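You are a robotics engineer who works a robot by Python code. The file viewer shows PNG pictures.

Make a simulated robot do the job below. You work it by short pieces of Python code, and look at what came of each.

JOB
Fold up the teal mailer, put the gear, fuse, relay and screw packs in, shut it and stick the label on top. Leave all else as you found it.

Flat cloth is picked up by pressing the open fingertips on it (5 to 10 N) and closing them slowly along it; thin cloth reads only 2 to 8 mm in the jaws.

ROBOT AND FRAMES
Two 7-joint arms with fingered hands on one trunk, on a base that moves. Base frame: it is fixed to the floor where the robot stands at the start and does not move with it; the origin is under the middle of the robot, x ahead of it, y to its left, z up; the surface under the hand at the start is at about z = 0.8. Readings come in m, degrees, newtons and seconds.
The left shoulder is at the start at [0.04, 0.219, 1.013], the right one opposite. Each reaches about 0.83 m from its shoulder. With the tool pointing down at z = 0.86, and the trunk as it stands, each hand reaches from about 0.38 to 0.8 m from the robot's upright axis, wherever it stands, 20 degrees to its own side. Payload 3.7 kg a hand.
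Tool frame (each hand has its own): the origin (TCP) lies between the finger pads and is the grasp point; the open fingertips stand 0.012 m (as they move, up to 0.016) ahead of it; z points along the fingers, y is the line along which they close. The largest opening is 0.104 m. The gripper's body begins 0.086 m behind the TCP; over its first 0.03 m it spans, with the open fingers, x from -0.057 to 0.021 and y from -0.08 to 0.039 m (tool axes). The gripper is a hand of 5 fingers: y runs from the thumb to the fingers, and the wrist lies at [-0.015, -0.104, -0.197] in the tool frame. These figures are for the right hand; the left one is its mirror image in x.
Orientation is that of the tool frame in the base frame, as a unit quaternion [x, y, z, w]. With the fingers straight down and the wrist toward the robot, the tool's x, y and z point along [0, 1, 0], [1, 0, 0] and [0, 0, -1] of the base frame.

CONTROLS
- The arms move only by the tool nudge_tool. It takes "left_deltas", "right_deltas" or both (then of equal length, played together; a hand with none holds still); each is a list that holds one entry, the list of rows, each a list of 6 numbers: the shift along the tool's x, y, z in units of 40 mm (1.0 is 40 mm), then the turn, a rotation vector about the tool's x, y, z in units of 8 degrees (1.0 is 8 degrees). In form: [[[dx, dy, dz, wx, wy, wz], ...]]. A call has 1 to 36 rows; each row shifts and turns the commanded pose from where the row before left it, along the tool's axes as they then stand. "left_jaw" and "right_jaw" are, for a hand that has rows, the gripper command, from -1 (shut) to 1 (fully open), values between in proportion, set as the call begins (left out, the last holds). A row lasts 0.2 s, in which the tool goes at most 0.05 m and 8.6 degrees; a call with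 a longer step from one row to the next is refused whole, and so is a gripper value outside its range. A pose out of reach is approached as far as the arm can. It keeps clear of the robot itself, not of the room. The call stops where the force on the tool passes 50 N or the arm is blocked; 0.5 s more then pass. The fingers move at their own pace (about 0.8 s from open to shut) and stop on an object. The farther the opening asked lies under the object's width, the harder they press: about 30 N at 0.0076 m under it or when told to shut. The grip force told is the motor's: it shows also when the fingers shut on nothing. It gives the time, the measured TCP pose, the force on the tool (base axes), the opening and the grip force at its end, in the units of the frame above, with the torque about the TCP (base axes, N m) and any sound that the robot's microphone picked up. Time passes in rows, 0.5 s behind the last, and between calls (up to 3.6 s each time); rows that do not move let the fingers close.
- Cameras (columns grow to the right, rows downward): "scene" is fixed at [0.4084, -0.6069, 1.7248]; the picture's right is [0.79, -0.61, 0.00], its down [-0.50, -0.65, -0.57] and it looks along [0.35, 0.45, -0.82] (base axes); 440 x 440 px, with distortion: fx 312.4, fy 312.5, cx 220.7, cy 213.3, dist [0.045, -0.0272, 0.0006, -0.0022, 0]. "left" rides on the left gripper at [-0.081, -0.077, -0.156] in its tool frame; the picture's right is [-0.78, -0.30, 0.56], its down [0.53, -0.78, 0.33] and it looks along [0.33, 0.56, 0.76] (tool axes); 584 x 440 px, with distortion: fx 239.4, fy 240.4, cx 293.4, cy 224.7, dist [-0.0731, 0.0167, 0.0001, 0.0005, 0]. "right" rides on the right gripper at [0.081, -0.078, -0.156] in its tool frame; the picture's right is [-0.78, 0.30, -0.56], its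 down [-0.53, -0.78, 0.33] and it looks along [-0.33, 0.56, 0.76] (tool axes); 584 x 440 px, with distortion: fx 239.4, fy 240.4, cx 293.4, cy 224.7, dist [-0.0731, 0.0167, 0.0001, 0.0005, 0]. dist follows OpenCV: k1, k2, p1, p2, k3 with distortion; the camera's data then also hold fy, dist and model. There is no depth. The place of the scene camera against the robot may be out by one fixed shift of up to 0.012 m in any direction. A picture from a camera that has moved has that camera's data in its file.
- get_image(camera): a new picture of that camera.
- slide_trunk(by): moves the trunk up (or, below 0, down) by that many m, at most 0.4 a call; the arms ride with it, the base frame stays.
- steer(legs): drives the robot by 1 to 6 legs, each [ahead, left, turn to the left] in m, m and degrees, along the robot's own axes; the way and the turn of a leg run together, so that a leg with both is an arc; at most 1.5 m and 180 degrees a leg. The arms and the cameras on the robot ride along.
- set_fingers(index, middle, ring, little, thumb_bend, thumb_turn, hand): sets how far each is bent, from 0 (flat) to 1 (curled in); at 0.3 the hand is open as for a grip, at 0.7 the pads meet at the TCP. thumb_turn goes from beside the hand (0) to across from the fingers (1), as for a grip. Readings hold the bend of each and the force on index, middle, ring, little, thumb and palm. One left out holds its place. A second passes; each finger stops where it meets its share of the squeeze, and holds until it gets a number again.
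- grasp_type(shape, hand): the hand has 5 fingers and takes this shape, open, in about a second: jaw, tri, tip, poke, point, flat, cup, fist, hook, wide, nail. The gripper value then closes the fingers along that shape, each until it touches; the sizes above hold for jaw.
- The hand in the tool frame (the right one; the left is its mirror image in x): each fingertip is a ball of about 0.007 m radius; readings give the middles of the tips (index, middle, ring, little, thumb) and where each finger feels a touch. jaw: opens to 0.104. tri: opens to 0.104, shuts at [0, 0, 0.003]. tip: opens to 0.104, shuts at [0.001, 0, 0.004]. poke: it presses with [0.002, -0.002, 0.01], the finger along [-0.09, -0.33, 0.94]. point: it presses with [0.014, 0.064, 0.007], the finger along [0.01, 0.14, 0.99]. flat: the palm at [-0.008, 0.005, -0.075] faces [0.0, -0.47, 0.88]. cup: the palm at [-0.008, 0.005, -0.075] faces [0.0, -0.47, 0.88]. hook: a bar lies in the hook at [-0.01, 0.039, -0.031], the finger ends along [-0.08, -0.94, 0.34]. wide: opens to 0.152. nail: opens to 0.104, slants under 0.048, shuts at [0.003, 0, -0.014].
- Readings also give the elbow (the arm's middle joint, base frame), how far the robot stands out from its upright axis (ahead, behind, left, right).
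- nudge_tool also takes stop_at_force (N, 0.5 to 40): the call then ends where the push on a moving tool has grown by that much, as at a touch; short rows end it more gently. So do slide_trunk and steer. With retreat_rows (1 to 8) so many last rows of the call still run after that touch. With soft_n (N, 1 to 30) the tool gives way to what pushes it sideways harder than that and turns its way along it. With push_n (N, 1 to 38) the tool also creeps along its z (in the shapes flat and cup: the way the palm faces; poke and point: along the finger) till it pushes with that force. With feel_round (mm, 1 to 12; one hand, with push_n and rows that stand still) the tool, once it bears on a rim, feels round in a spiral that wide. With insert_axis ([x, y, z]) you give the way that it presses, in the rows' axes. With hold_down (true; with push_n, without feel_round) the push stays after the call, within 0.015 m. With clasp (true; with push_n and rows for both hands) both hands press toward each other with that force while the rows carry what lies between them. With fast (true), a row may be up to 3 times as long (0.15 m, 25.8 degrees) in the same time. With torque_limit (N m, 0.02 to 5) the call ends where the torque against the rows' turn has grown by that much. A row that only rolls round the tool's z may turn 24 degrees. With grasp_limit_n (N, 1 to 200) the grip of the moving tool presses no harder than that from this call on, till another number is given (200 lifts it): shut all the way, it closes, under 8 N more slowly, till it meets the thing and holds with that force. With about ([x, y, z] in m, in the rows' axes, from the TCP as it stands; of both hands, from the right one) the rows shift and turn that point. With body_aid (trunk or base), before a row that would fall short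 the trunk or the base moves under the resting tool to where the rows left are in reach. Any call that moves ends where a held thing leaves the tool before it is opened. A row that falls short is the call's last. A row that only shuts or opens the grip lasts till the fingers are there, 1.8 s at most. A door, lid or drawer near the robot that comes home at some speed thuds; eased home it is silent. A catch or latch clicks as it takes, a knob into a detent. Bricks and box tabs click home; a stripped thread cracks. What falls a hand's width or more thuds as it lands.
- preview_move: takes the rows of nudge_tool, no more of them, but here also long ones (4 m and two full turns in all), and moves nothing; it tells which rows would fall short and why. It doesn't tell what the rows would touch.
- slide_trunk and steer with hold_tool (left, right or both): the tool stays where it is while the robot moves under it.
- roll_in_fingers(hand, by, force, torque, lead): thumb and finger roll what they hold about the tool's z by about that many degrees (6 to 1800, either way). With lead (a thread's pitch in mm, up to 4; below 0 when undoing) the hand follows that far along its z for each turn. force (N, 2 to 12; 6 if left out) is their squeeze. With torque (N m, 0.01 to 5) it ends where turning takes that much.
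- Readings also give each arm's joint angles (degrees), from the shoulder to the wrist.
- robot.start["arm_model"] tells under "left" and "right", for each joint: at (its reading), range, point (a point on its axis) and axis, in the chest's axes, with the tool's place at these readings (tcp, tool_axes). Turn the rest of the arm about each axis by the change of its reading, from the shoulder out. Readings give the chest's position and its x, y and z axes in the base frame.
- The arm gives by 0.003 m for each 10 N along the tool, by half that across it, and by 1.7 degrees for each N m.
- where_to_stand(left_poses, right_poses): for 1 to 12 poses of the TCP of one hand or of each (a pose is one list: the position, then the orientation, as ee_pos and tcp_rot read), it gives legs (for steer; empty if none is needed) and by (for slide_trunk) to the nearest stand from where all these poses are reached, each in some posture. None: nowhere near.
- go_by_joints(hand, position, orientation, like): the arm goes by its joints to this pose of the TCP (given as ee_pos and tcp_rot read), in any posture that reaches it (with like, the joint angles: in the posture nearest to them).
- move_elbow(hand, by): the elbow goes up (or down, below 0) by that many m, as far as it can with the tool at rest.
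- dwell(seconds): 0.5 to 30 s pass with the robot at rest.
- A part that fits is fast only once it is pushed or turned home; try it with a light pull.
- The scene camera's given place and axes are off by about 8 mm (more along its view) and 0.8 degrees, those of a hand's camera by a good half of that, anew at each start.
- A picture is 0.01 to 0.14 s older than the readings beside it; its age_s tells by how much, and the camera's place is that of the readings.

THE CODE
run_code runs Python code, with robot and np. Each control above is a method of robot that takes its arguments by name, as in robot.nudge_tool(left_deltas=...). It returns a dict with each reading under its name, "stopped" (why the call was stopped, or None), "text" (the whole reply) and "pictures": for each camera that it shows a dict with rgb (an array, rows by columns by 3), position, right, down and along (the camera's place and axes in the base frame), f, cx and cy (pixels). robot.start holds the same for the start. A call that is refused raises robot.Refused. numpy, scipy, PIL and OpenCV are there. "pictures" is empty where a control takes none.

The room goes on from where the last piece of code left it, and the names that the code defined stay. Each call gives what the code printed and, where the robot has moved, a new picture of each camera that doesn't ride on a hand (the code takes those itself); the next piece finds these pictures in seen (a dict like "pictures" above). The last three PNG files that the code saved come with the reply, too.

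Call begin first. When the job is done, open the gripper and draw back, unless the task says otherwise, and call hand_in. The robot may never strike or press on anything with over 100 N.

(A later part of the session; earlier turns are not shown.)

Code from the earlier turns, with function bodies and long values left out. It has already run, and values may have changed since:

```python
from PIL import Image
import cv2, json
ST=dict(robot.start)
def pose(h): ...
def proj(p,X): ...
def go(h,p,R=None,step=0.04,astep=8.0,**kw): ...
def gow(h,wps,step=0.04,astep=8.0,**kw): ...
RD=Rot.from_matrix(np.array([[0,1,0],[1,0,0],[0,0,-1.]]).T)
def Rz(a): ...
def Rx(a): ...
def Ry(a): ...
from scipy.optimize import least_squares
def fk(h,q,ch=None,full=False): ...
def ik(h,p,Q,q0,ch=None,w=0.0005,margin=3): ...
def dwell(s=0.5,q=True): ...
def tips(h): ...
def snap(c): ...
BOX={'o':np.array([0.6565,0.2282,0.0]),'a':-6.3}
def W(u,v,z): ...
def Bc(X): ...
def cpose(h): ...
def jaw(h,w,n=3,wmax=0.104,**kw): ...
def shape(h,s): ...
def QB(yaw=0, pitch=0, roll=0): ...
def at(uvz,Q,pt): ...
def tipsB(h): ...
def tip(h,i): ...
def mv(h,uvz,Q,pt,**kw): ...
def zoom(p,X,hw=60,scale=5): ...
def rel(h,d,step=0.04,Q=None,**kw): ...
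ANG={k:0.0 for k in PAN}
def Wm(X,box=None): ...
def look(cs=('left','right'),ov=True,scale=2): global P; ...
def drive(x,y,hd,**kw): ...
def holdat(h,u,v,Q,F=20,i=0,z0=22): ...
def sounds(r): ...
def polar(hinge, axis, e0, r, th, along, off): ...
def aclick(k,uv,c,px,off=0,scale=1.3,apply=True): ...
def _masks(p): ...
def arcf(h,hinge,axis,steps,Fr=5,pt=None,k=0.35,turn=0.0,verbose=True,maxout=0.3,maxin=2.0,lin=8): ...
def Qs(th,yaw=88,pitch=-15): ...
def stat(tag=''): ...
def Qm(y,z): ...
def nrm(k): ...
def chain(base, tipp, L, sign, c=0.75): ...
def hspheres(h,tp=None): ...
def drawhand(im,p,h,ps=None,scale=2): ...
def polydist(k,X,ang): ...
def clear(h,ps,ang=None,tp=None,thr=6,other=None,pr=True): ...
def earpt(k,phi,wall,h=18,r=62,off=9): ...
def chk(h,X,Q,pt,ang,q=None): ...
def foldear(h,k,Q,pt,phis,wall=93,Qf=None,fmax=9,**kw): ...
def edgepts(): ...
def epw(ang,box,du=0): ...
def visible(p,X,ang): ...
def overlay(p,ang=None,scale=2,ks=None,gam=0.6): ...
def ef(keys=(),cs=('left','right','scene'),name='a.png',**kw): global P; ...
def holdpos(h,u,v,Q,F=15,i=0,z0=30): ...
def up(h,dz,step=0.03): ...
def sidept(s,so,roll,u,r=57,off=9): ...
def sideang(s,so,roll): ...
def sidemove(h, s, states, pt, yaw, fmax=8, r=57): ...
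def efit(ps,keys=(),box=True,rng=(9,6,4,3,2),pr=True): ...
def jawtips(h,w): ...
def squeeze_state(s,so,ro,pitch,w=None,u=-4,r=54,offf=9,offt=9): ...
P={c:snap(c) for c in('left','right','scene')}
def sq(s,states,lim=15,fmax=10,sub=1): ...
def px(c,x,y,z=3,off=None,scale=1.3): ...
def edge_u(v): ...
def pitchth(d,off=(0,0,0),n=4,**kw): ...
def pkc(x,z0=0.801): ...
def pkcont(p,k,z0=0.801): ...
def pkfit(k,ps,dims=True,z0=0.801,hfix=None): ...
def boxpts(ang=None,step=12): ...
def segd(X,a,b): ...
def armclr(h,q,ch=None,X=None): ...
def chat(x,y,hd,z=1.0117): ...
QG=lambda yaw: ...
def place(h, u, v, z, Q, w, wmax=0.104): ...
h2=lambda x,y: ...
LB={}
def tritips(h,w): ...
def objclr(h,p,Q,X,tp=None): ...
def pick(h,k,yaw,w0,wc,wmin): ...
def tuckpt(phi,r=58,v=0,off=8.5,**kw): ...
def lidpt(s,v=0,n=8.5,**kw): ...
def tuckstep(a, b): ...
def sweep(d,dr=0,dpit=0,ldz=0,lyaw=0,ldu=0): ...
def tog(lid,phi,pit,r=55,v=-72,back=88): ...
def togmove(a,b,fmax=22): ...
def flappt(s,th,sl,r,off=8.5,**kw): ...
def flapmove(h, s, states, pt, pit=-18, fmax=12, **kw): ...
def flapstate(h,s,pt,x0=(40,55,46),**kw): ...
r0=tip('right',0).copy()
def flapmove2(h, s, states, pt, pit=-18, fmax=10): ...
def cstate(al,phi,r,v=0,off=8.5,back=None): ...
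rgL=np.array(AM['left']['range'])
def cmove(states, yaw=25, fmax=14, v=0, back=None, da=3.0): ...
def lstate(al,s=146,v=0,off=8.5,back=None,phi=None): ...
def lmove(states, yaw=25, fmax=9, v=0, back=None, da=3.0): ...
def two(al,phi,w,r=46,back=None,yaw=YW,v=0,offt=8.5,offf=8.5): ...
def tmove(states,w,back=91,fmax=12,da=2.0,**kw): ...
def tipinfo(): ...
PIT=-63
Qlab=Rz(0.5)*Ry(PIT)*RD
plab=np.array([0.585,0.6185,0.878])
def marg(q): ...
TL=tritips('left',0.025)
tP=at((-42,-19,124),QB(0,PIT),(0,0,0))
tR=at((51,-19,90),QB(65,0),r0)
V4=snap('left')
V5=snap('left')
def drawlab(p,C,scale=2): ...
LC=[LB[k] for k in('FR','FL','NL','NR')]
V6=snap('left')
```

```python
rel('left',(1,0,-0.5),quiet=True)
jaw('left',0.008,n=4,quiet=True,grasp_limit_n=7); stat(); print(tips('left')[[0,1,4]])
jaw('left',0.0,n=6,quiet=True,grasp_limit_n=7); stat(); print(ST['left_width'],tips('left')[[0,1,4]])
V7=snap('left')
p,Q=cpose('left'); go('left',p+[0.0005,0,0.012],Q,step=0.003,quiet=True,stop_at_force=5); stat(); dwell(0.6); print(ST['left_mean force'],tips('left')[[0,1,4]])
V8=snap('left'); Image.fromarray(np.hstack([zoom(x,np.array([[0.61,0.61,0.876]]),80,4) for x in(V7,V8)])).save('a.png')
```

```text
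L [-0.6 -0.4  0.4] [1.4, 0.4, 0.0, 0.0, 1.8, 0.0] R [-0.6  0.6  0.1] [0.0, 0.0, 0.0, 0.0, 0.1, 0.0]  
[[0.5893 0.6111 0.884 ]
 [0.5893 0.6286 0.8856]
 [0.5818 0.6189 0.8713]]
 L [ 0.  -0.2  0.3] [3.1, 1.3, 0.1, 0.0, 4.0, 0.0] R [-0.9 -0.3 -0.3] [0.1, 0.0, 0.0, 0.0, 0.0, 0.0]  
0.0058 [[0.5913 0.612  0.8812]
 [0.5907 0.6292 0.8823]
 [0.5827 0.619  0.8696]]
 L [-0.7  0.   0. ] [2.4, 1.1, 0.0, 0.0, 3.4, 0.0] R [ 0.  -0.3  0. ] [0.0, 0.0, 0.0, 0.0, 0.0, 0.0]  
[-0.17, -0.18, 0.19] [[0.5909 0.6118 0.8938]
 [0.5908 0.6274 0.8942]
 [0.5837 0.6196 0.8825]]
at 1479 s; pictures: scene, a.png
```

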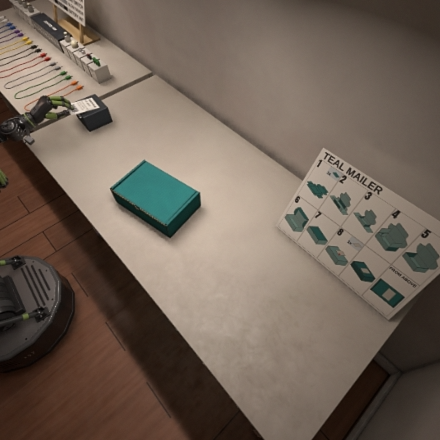

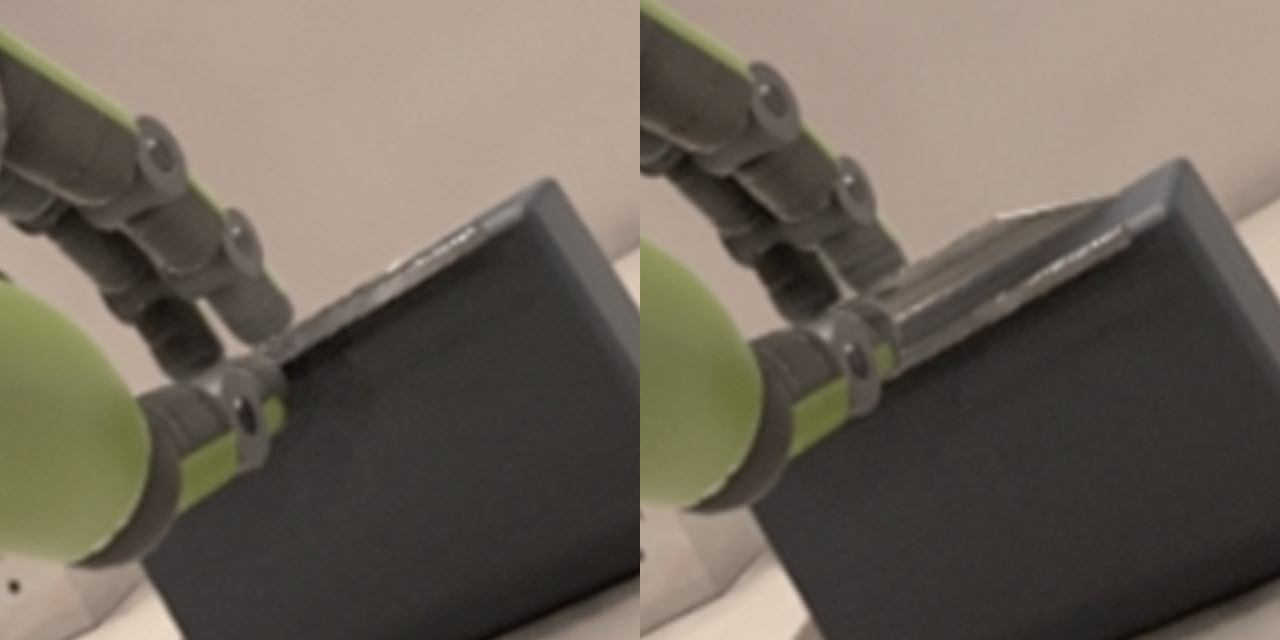

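```python
jaw('left',0.0,n=3,quiet=True,grasp_limit_n=14); stat()
p,Q=cpose('left'); gow('left',[(p+[0.003,0,0.018],Q),(p+[0.009,0,0.038],Q),(p+[0.009,0,0.075],Q)],step=0.005,quiet=True,stop_at_force=5); stat(); dwell(0.6); print(ST['left_mean force'],ST['left_width'],np.array(ST['left_fingertips'])[[0,1,4]])
V9=snap('left'); Image.fromarray(overlay(V9,ks=[1])).save('a.png')
S=snap('scene'); Image.fromarray(zoom(S,np.array([[0.62,0.62,0.91]]),45,8)).save('b.png')
```

```text
L [-0.2  0.7  0.1] [6.2, 3.6, 0.0, 0.0, 9.3, 0.0] R [0.7 0.5 0.1] [0.1, 0.0, 0.0, 0.1, 0.0, 0.0]  
 L [ 0.8  0.5 -0.3] [5.4, 3.9, 0.1, 0.0, 9.5, 0.1] R [-0.2  0.8 -0.1] [0.0, 0.0, 0.0, 0.0, 0.1, 0.0]  
[-0.11, -0.23, -0.09] 0.0044 [[-0.007   0.0057  0.0029]
 [ 0.0093  0.0072  0.0023]
 [-0.0008 -0.004   0.0017]]
at 1484 s; pictures: scene, a.png, b.png
```

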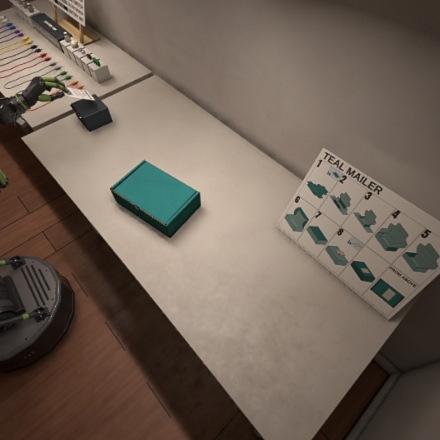

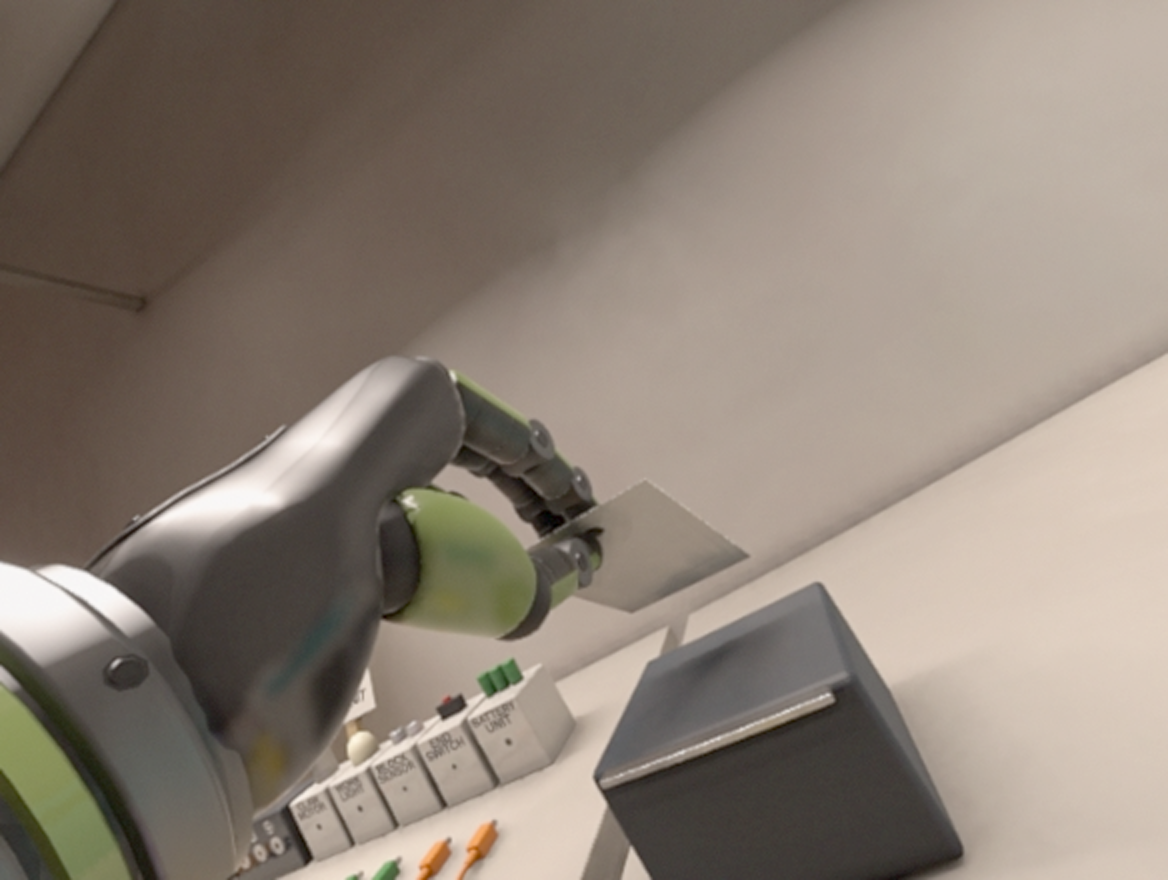

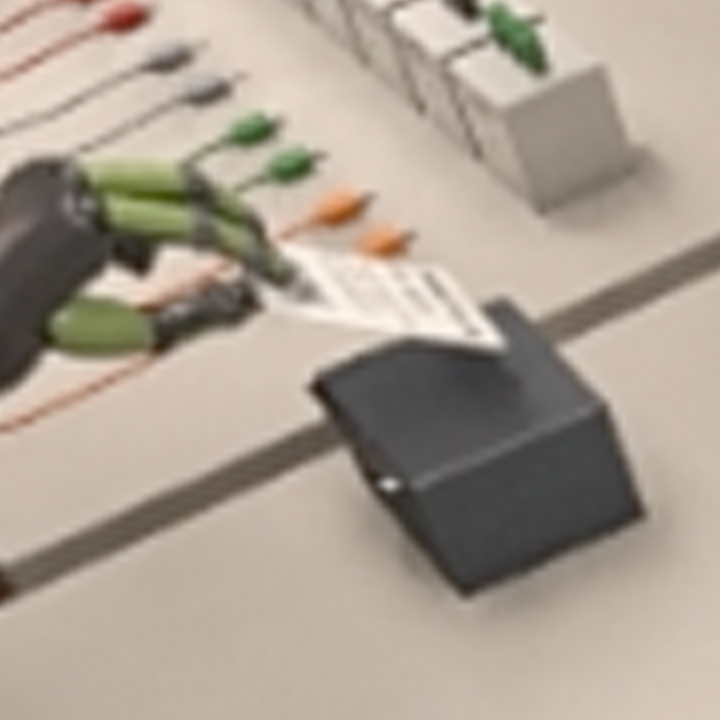

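```python
rel('left',(0,0,30),step=0.015,quiet=True)
b=W(-0.585,-0.06,0); drive(b[0],b[1],BOX['a']+12); stat(); print(pose('left')[0],pose('right')[0],ST['left_width'])
r0=tip('right',0).copy()
mv('right',(-20,-230,190),QB(60,0),r0,quiet=True)
mv('left',(-50,-10,175),QB(0,PIT),(0,0,0),quiet=True,step=0.025); stat(); print(ST['left_joint angles'],ST['right_joint angles'])
ef(['lid'],rng=(9,6,4,2)); tipinfo(); look(ov=False)
```

```text
base [0.0857, -0.1547, 27.6] None
 L [-0.2 -0.3  0.6] [6.0, 4.2, 0.0, 0.0, 10.1, 0.0] R [-0.1 -0.6 -0.2] [0.0, 0.0, 0.1, 0.0, 0.0, 0.0]  
[0.6083 0.3409 0.9939] [ 0.4977 -0.178   1.02  ] 0.0028
 L [ 0.1  0.1 -0.2] [6.6, 4.4, 0.0, 0.0, 11.1, 0.0] R [-0.9 -0.1 -0.3] [0.1, 0.0, 0.1, 0.0, 0.1, 0.0]  
[30.9, 8.2, -58.4, 107.1, -52.9, -56.3, 67.7] [100.2, 62.2, -93.3, 90.3, 108.9, -61.1, -23.9]
efit [0.6399 0.0605] 16.55 {'lid': '89.6±0.1'} n 936 med 0.5
alpha -1.2 tuck tip [-79.1   0.    4.1] front top inner [-83.9  50.   79.5]
at 1494 s; pictures: scene, a.png, left.png, right.png
```

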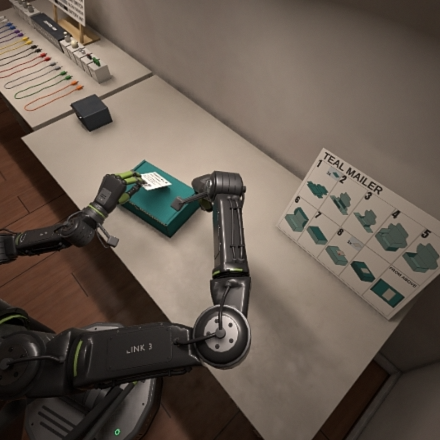

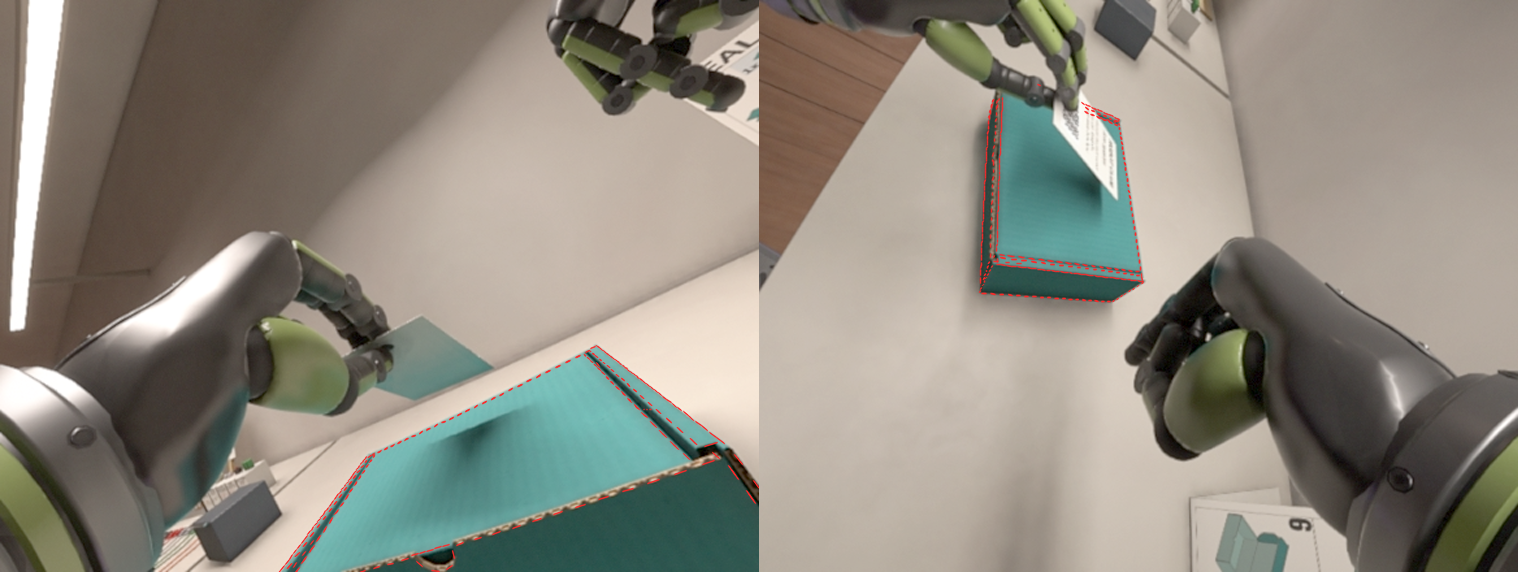

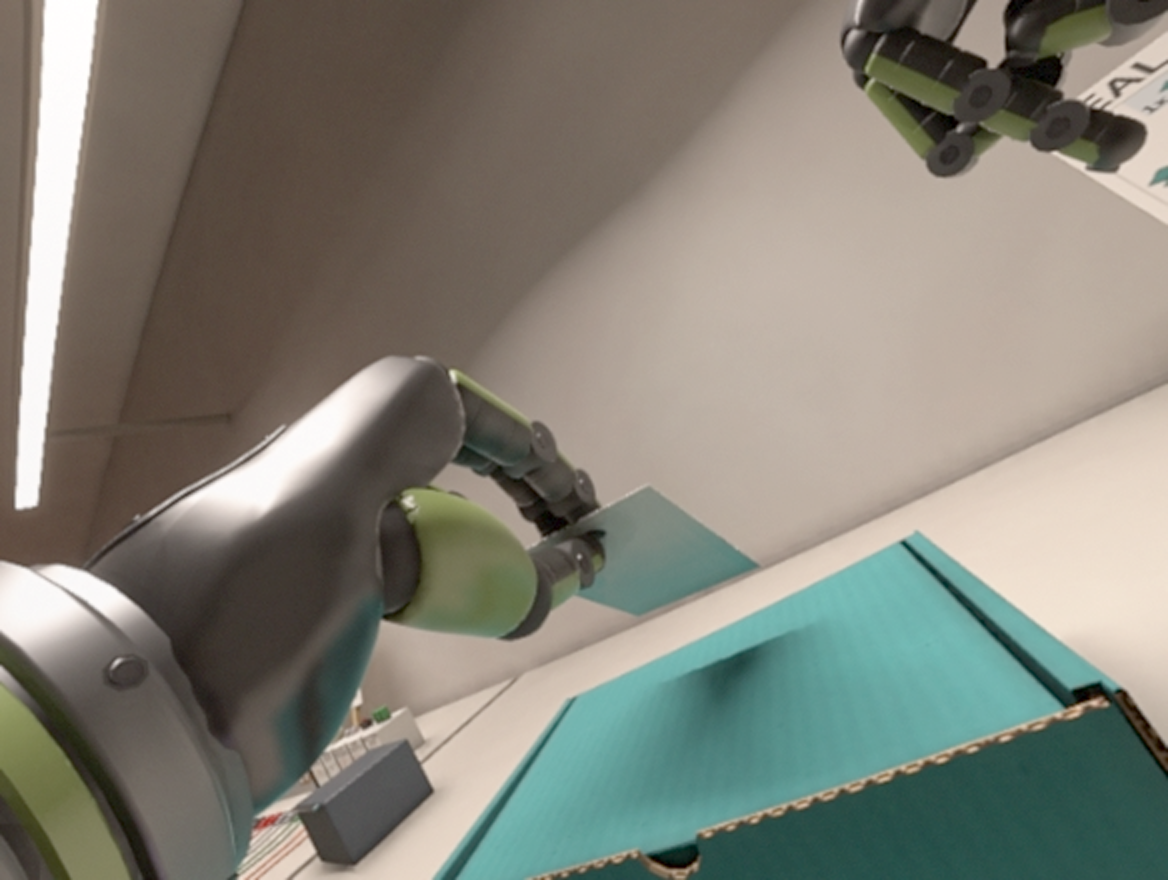

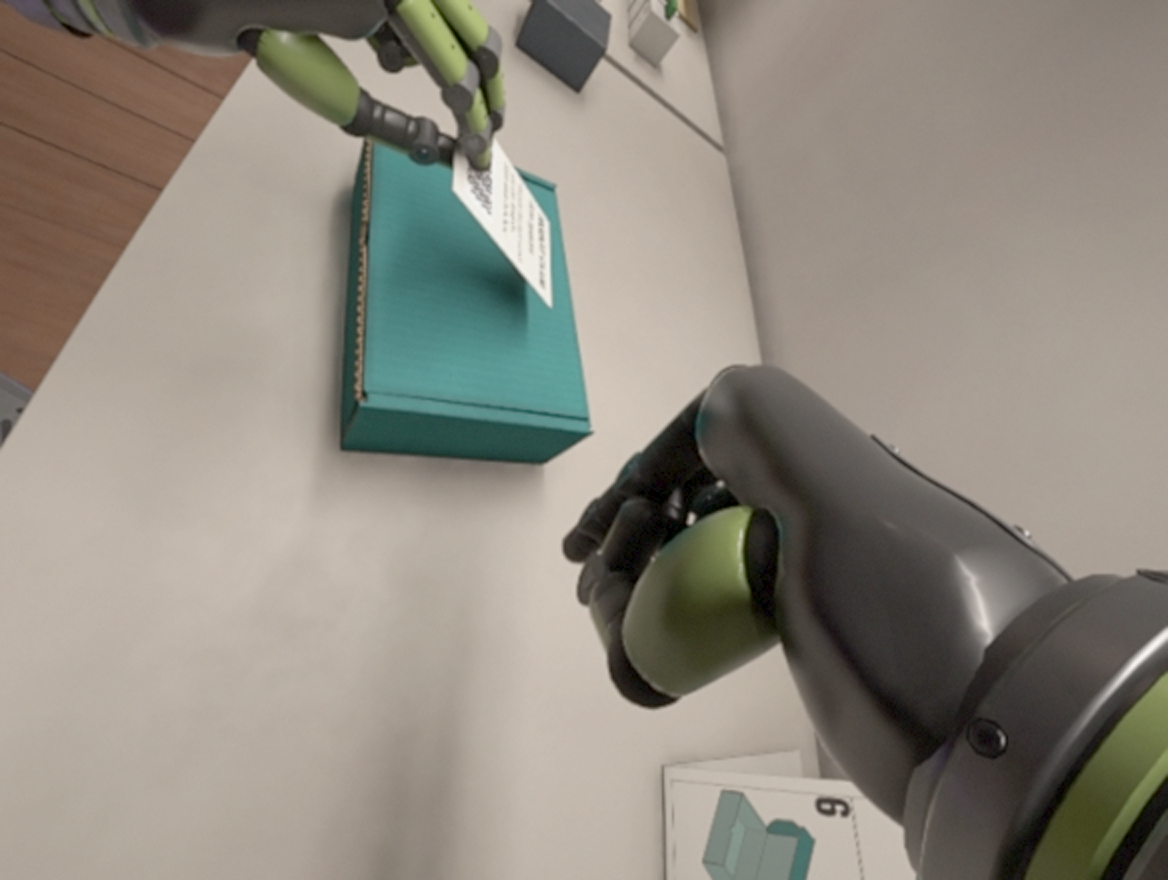

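```python
LCN={'FR':(57,-38),'FL':(57,38),'NL':(-57,38),'NR':(-57,-38)}
def labC(x): 
    R_=Rz(x[3])*Ry(x[4])*Rx(x[5]); return {k:x[:3]+R_.apply([a,b,0]) for k,(a,b) in LCN.items()}
def labfit(obs,x0):
    f=lambda x: np.concatenate([proj(p,Wm(labC(x)[k][None]))[0]-uv for p,k,uv in obs])
    s=least_squares(f,np.array(x0,float)); print('label',s.x.round(1),'res',np.abs(s.fun).max().round(2)); C=labC(s.x); print({k:v.round(1).tolist() for k,v in C.items()}); return s.x
obs=[(P['left'],'NR',h2(648,485)),(P['left'],'FR',h2(761,566)),(P['left'],'FL',h2(639,615)),(P['right'],'NR',h2(453,190)),(P['right'],'FR',h2(552,307)),(P['right'],'FL',h2(549,221))]
LX=labfit(obs,[-10,-10,155,0,27,0]); print(tipsB('left')[[0,1,4]],Bc(pose('left')[0])*1000)
print(lidpt(20,-19,n=-1.5),lidpt(140,-19,n=-1.5))
```

```text
label [-10.  -12.8 149.1  -0.9  33.8   4.9] res 1.27
{'FR': [34.9, -51.4, 114.6], 'FL': [39.8, 24.2, 120.1], 'NL': [-54.8, 25.8, 183.6], 'NR': [-59.7, -49.9, 178.1]}
[[-43.7 -19.3 176.2]
 [-43.6  -2.9 177.5]
 [-49.7 -12.  168.9]] [-48.517  -11.4714 173.6   ]
[ 59.8206 -19.      80.554 ] [-60.1534 -19.      78.0581]
at 1494 s; pictures: none, as the robot has not moved
```

```python
def labgoal(LX,tilt,dz,ufar=57,v=-19):
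    Rb=Rz(BOX['a']); Rc=Rz(LX[3])*Ry(LX[4])*Rx(LX[5]); Rt=Ry(tilt)
    ct=np.array([ufar,v,80.7+dz])-Rt.apply([57,0,0]); D=Rb*Rt*Rc.inv()*Rb.inv()
    p,Q=cpose('left'); c0=Wm(LX[None,:3])[0]; c1_=Wm(ct[None])[0]
    return (c1_+D.apply(p-c0),D*Q),np.r_[ct,0,tilt,0]
t,LXn=labgoal(LX,26,8); q,e=ik('left',*t,ST['left_joint angles']); print(Bc(t[0])*1000,q.round(),e,clear('left',(t[0]-[0,0,0.008],t[1]),pr=False,thr=15))
go('left',*t,quiet=True,step=0.008,astep=3); stat()
mv('right',(20,-190,170),QB(60,0),r0,quiet=True)
ef([],rng=(6,4,2)); C=labC(LXn)
ims=[]
for c in('left','right'):
    im=zoom(P[c],Wm(LXn[None,:3]),75,5); ce=proj(P[c],Wm(LXn[None,:3]))[0]; print(c,ce)
    for k,X in C.items():
        u=(proj(P[c],Wm(X[None]))[0]-ce+75)*5; cv2.circle(im,tuple(u.round().astype(int)),6,(255,0,0),1)
    ims.append(im)
Image.fromarray(np.hstack(ims)).save('b.png')
```

```text
[-37.3027 -18.141  133.8284] [ 30.   6. -64.  93. -74. -58.  93.] 2.16916416972975e-06 {}
 L [ 0.5  0.3 -0.4] [6.7, 4.3, 0.1, 0.0, 11.1, 0.0] R [ 0.3  0.  -0.7] [0.0, 0.1, 0.0, 0.1, 0.1, 0.0]  
efit [0.6397 0.0608] 16.52 {} n 939 med 0.5
left [321.1893 283.6377]
right [234.8548 136.3275]
at 1498 s; pictures: scene, a.png, b.png
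```

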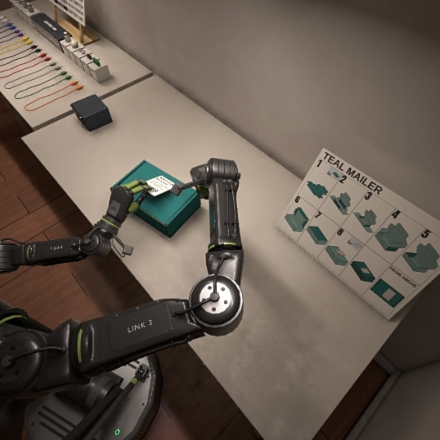

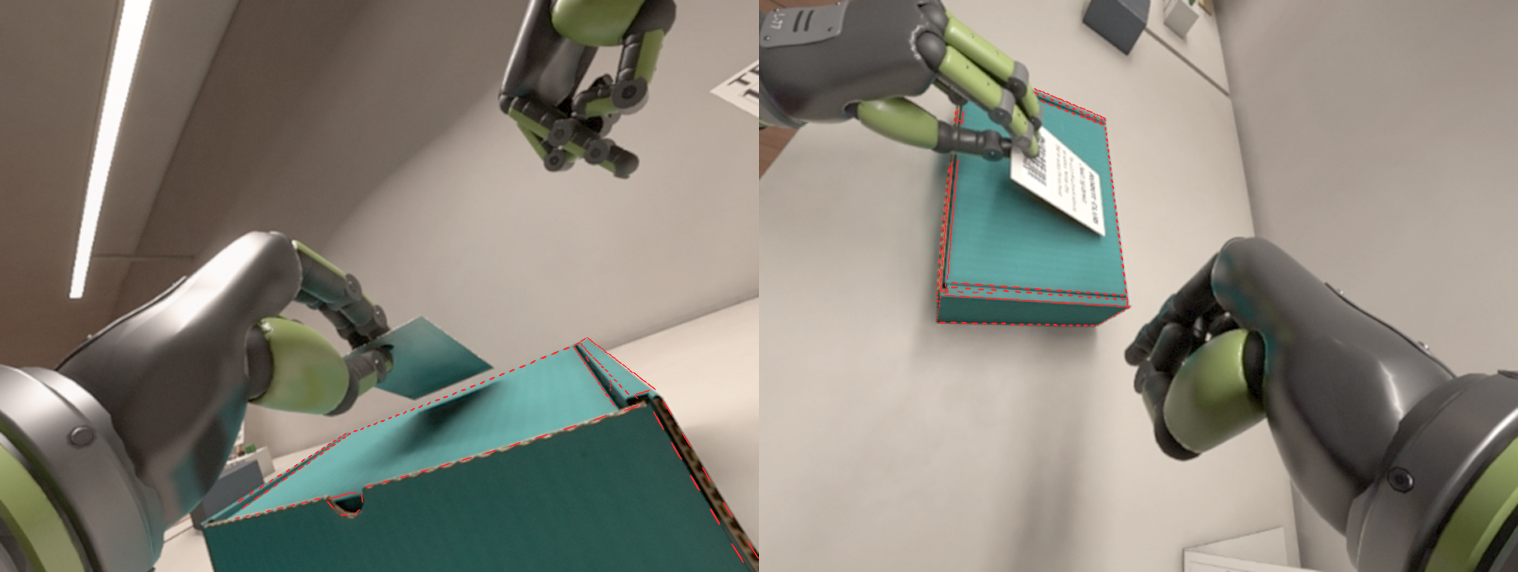

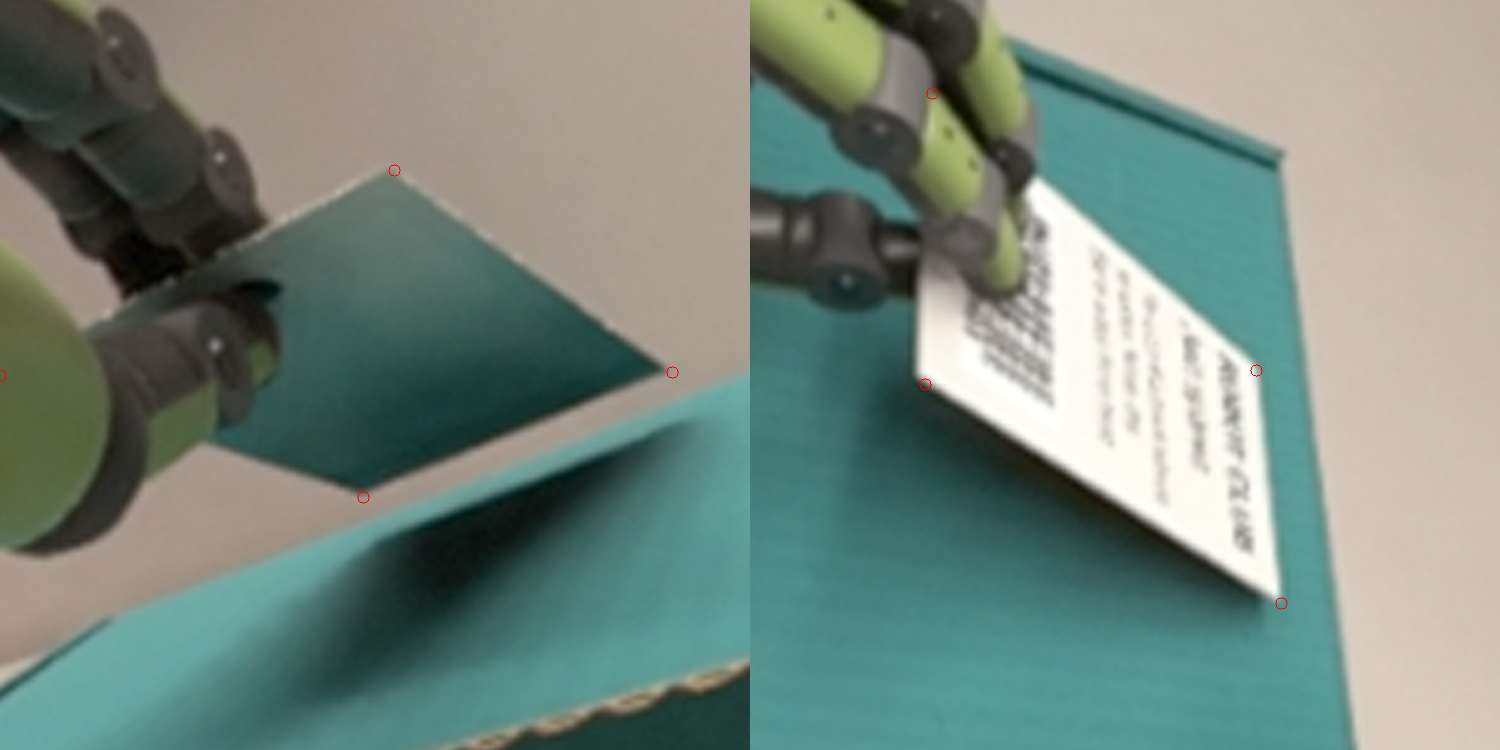

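```python
rel('left',(0,0,-9.5),step=0.002,quiet=True); stat()
p,Q=cpose('left'); Rb=Rz(BOX['a']); Q2=Rb*Ry(7)*Rb.inv()*Q
dlt=np.array([-100*(np.cos(np.radians(19))-np.cos(np.radians(26))),0,100*(np.sin(np.radians(19))-np.sin(np.radians(26)))]); t=(p+Rb.apply(dlt/1000),Q2)
print(dlt,clear('left',t,pr=False,thr=20),clear('left',(t[0],Q),pr=False,thr=20))
go('left',t[0],Q,step=0.002,quiet=True,stop_at_force=3); stat(); print(tipsB('left')[[0,1,4]])
QR=QB(65,0); q=chk('right',(53,-19,90),QR,r0,ANG)
gow('right',[at((45,-70,150),QR,r0),at((53,-19,108),QR,r0)],quiet=True,step=0.025); stat(); print(tipsB('right')[0])
look(ov=False)
```

```text
L [-0.7  0.2 -0.3] [6.6, 4.5, 0.0, 0.1, 11.1, 0.0] R [ 0.6  0.2 -0.7] [0.1, 0.0, 0.1, 0.0, 0.1, 0.0]  
[ -4.6725   0.     -11.2803] {('thumb2', 'front'): 19, ('thumb2', 'lid'): 18, ('thumb3', 'lid'): 19} {('thumb1', 'front'): 15, ('thumb2', 'front'): 15, ('thumb1', 'lid'): 20, ('thumb2', 'lid'): 15, ('thumb3', 'lid'): 16, ('thumb2', 'tuck'): 18}
 L [-0.1 -0.2  0.3] [6.2, 4.4, 0.0, 0.0, 10.4, 0.1] R [ 1.1 -0.  -0.1] [0.1, 0.0, 0.0, 0.0, 0.1, 0.0]  
[[-37.4 -25.  116.5]
 [-38.5  -7.6 116.1]
 [-42.6 -17.9 107.2]]
[ 53 -19  90] [ 87.  23. -94.  56. 106. -51. -27.] 0.0 index3/lid:2
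 L [ 0.4 -0.5  1. ] [5.7, 4.9, 0.1, 0.1, 10.4, 0.1] R [ 0.7 -0.2  0.4] [0.0, 0.0, 0.0, 0.0, 0.0, 0.0]  
[ 52.9 -19.8 108.8]
at 1503 s; pictures: scene, left.png, right.png
```

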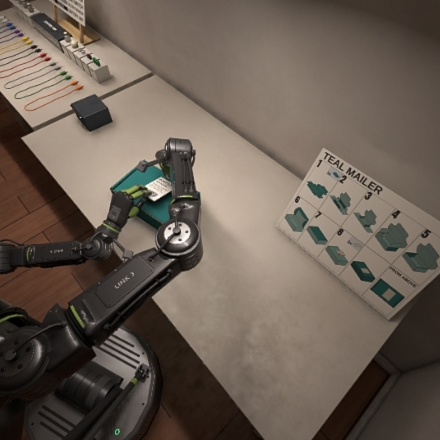

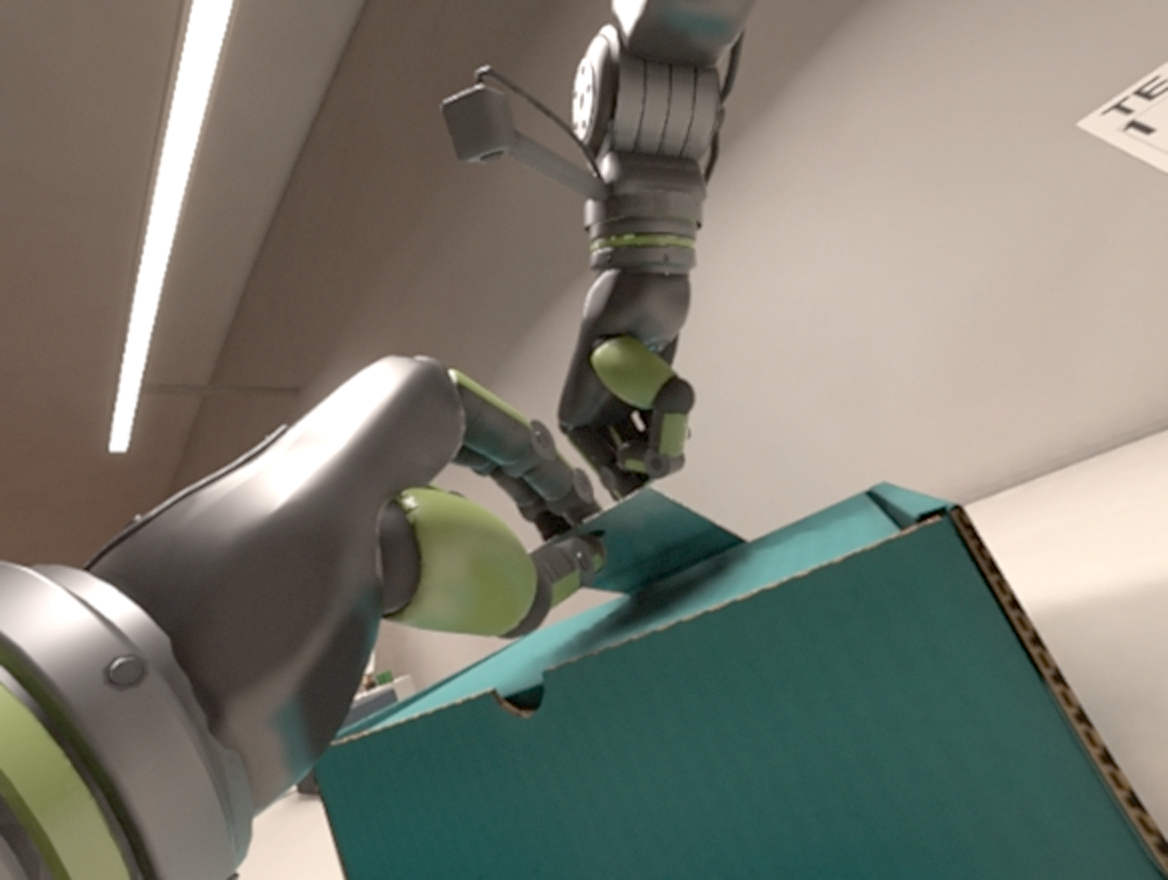

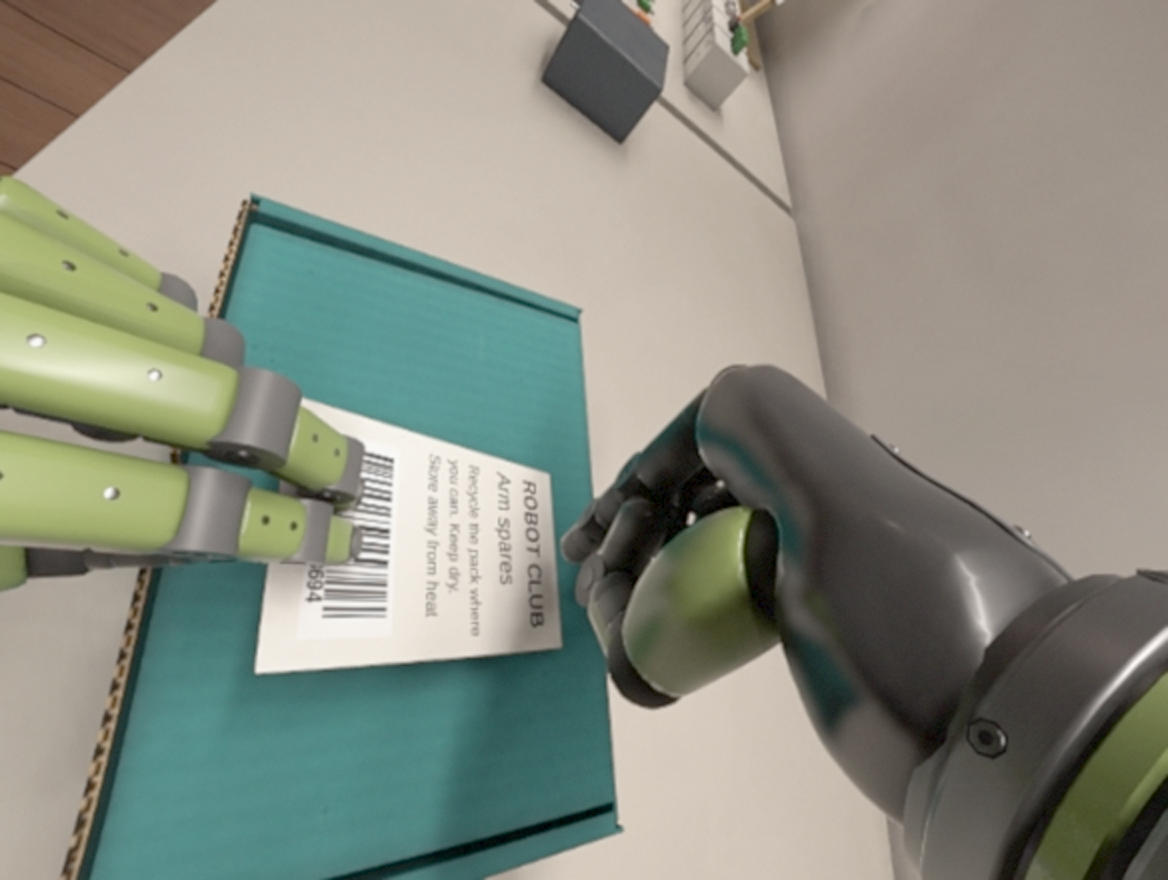

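```python
print(BOX)
print(r0)
stat()
```

```text
{'o': array([0.6397, 0.0608, 0.    ]), 'a': np.float64(16.51529196194521)}
[ 0.0013 -0.0005  0.0027]
 L [ 0.4 -0.5  1. ] [5.7, 4.9, 0.1, 0.1, 10.4, 0.1] R [ 0.7 -0.2  0.4] [0.0, 0.0, 0.0, 0.0, 0.0, 0.0]
at 1503 s; pictures: none, as the robot has not moved
```

```python
look(ov=False)
print(tipsB('left').round(1)); print(tipsB('right').round(1))
```

```text
[[ -37.5  -25.2  116.6]
 [ -38.7   -7.8  116.2]
 [-106.2    6.1  128.4]
 [-112.    16.4  126.9]
 [ -42.8  -18.   107.3]]
[[ 52.9 -19.8 108.8]
 [ 61.1 -28.8 157.9]
 [ 74.8 -38.8 165.6]
 [ 84.7 -44.6 173.1]
 [ 48.5 -21.3 152.3]]
at 1503 s; pictures: left.png, right.png
```

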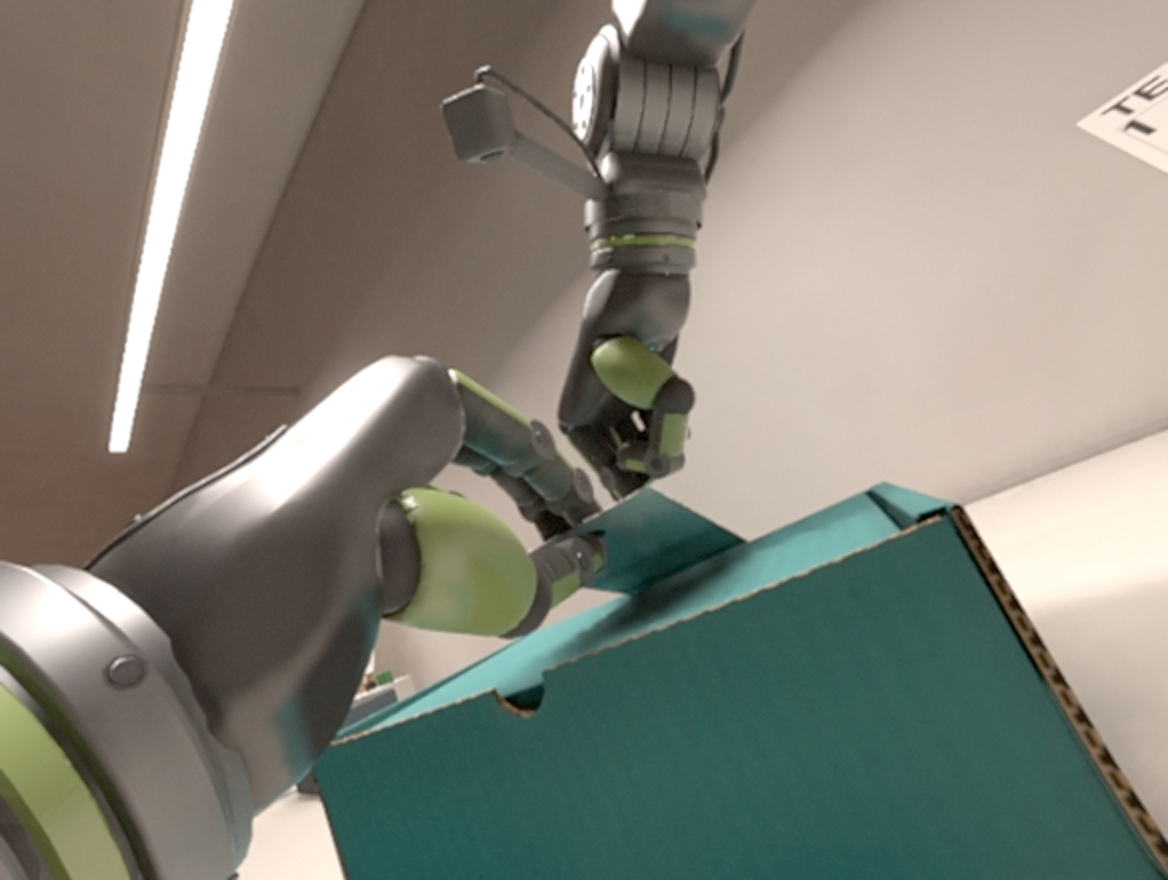

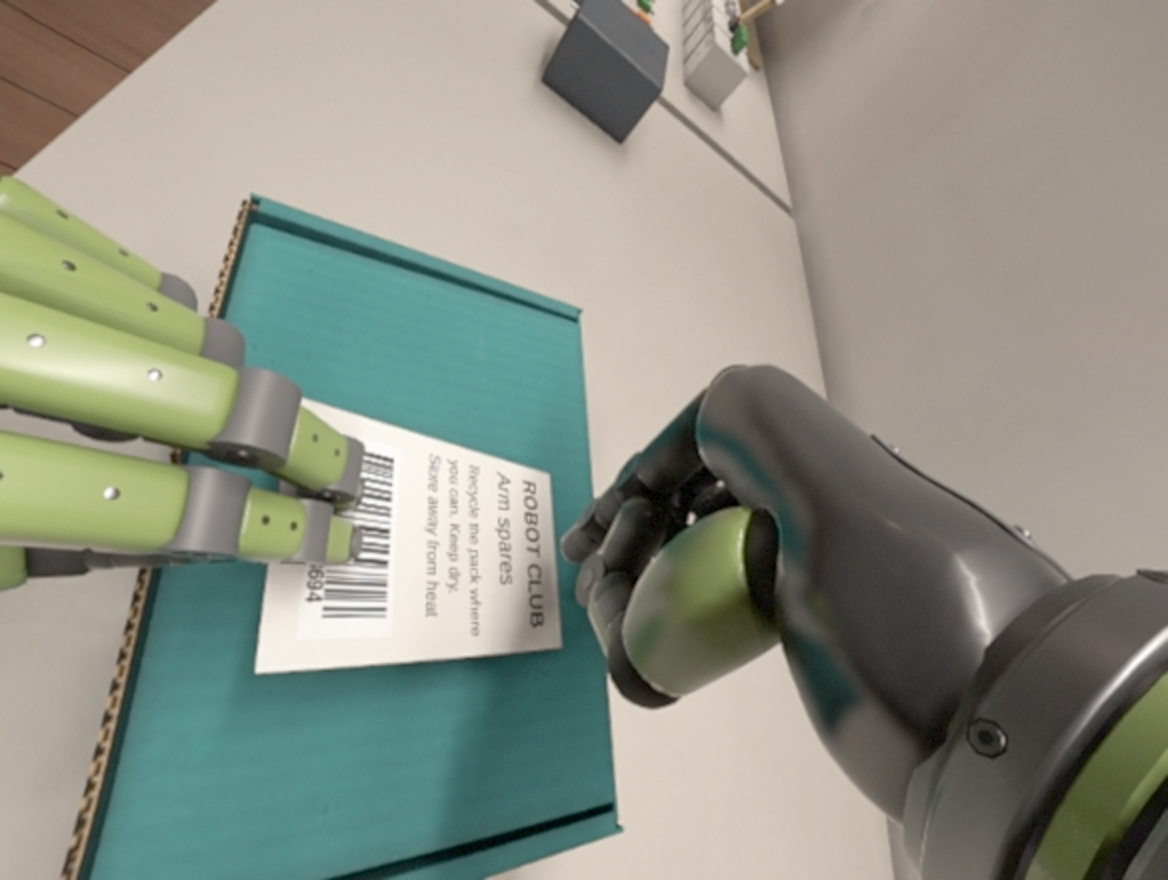

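```python
mv('right',(51.5,-19.5,98),QR,r0,step=0.006,quiet=True); stat('a'); print(tipsB('right')[0])
r=mv('right',(51.5,-19.5,85),QR,r0,step=0.001,quiet=True,stop_at_force=1.5); stat('b'); print(tipsB('right')[0], tipsB('left')[4])
dwell(0.5); stat('c')
look(ov=False)
```

```text
a L [0.2 0.4 0.7] [5.7, 5.0, 0.0, 0.0, 10.5, 0.0] R [ 0.4  0.1 -0.5] [0.1, 0.0, 0.0, 0.1, 0.0, 0.1]  
[ 50.6 -20.1  97.7]
b L [-0.9 -0.   1.3] [5.4, 5.0, 0.0, 0.0, 10.3, 0.0] R [-0.5 -0.   1.8] [1.2, 0.0, 0.1, 0.0, 0.0, 0.0] stopped in row 11 (right hand): the force on the tool changed by as much as was asked; the commanded pose now lies on the row's line, as far along as the tool got 
[ 51.2 -18.6  88.8] [-42.2 -16.1 107. ]
c L [-0.3 -0.1 -0.1] [5.2, 5.0, 0.0, 0.1, 10.3, 0.1] R [0.9 1.1 0. ] [0.5, 0.0, 0.0, 0.0, 0.0, 0.0]
at 1508 s; pictures: scene, left.png, right.png
```

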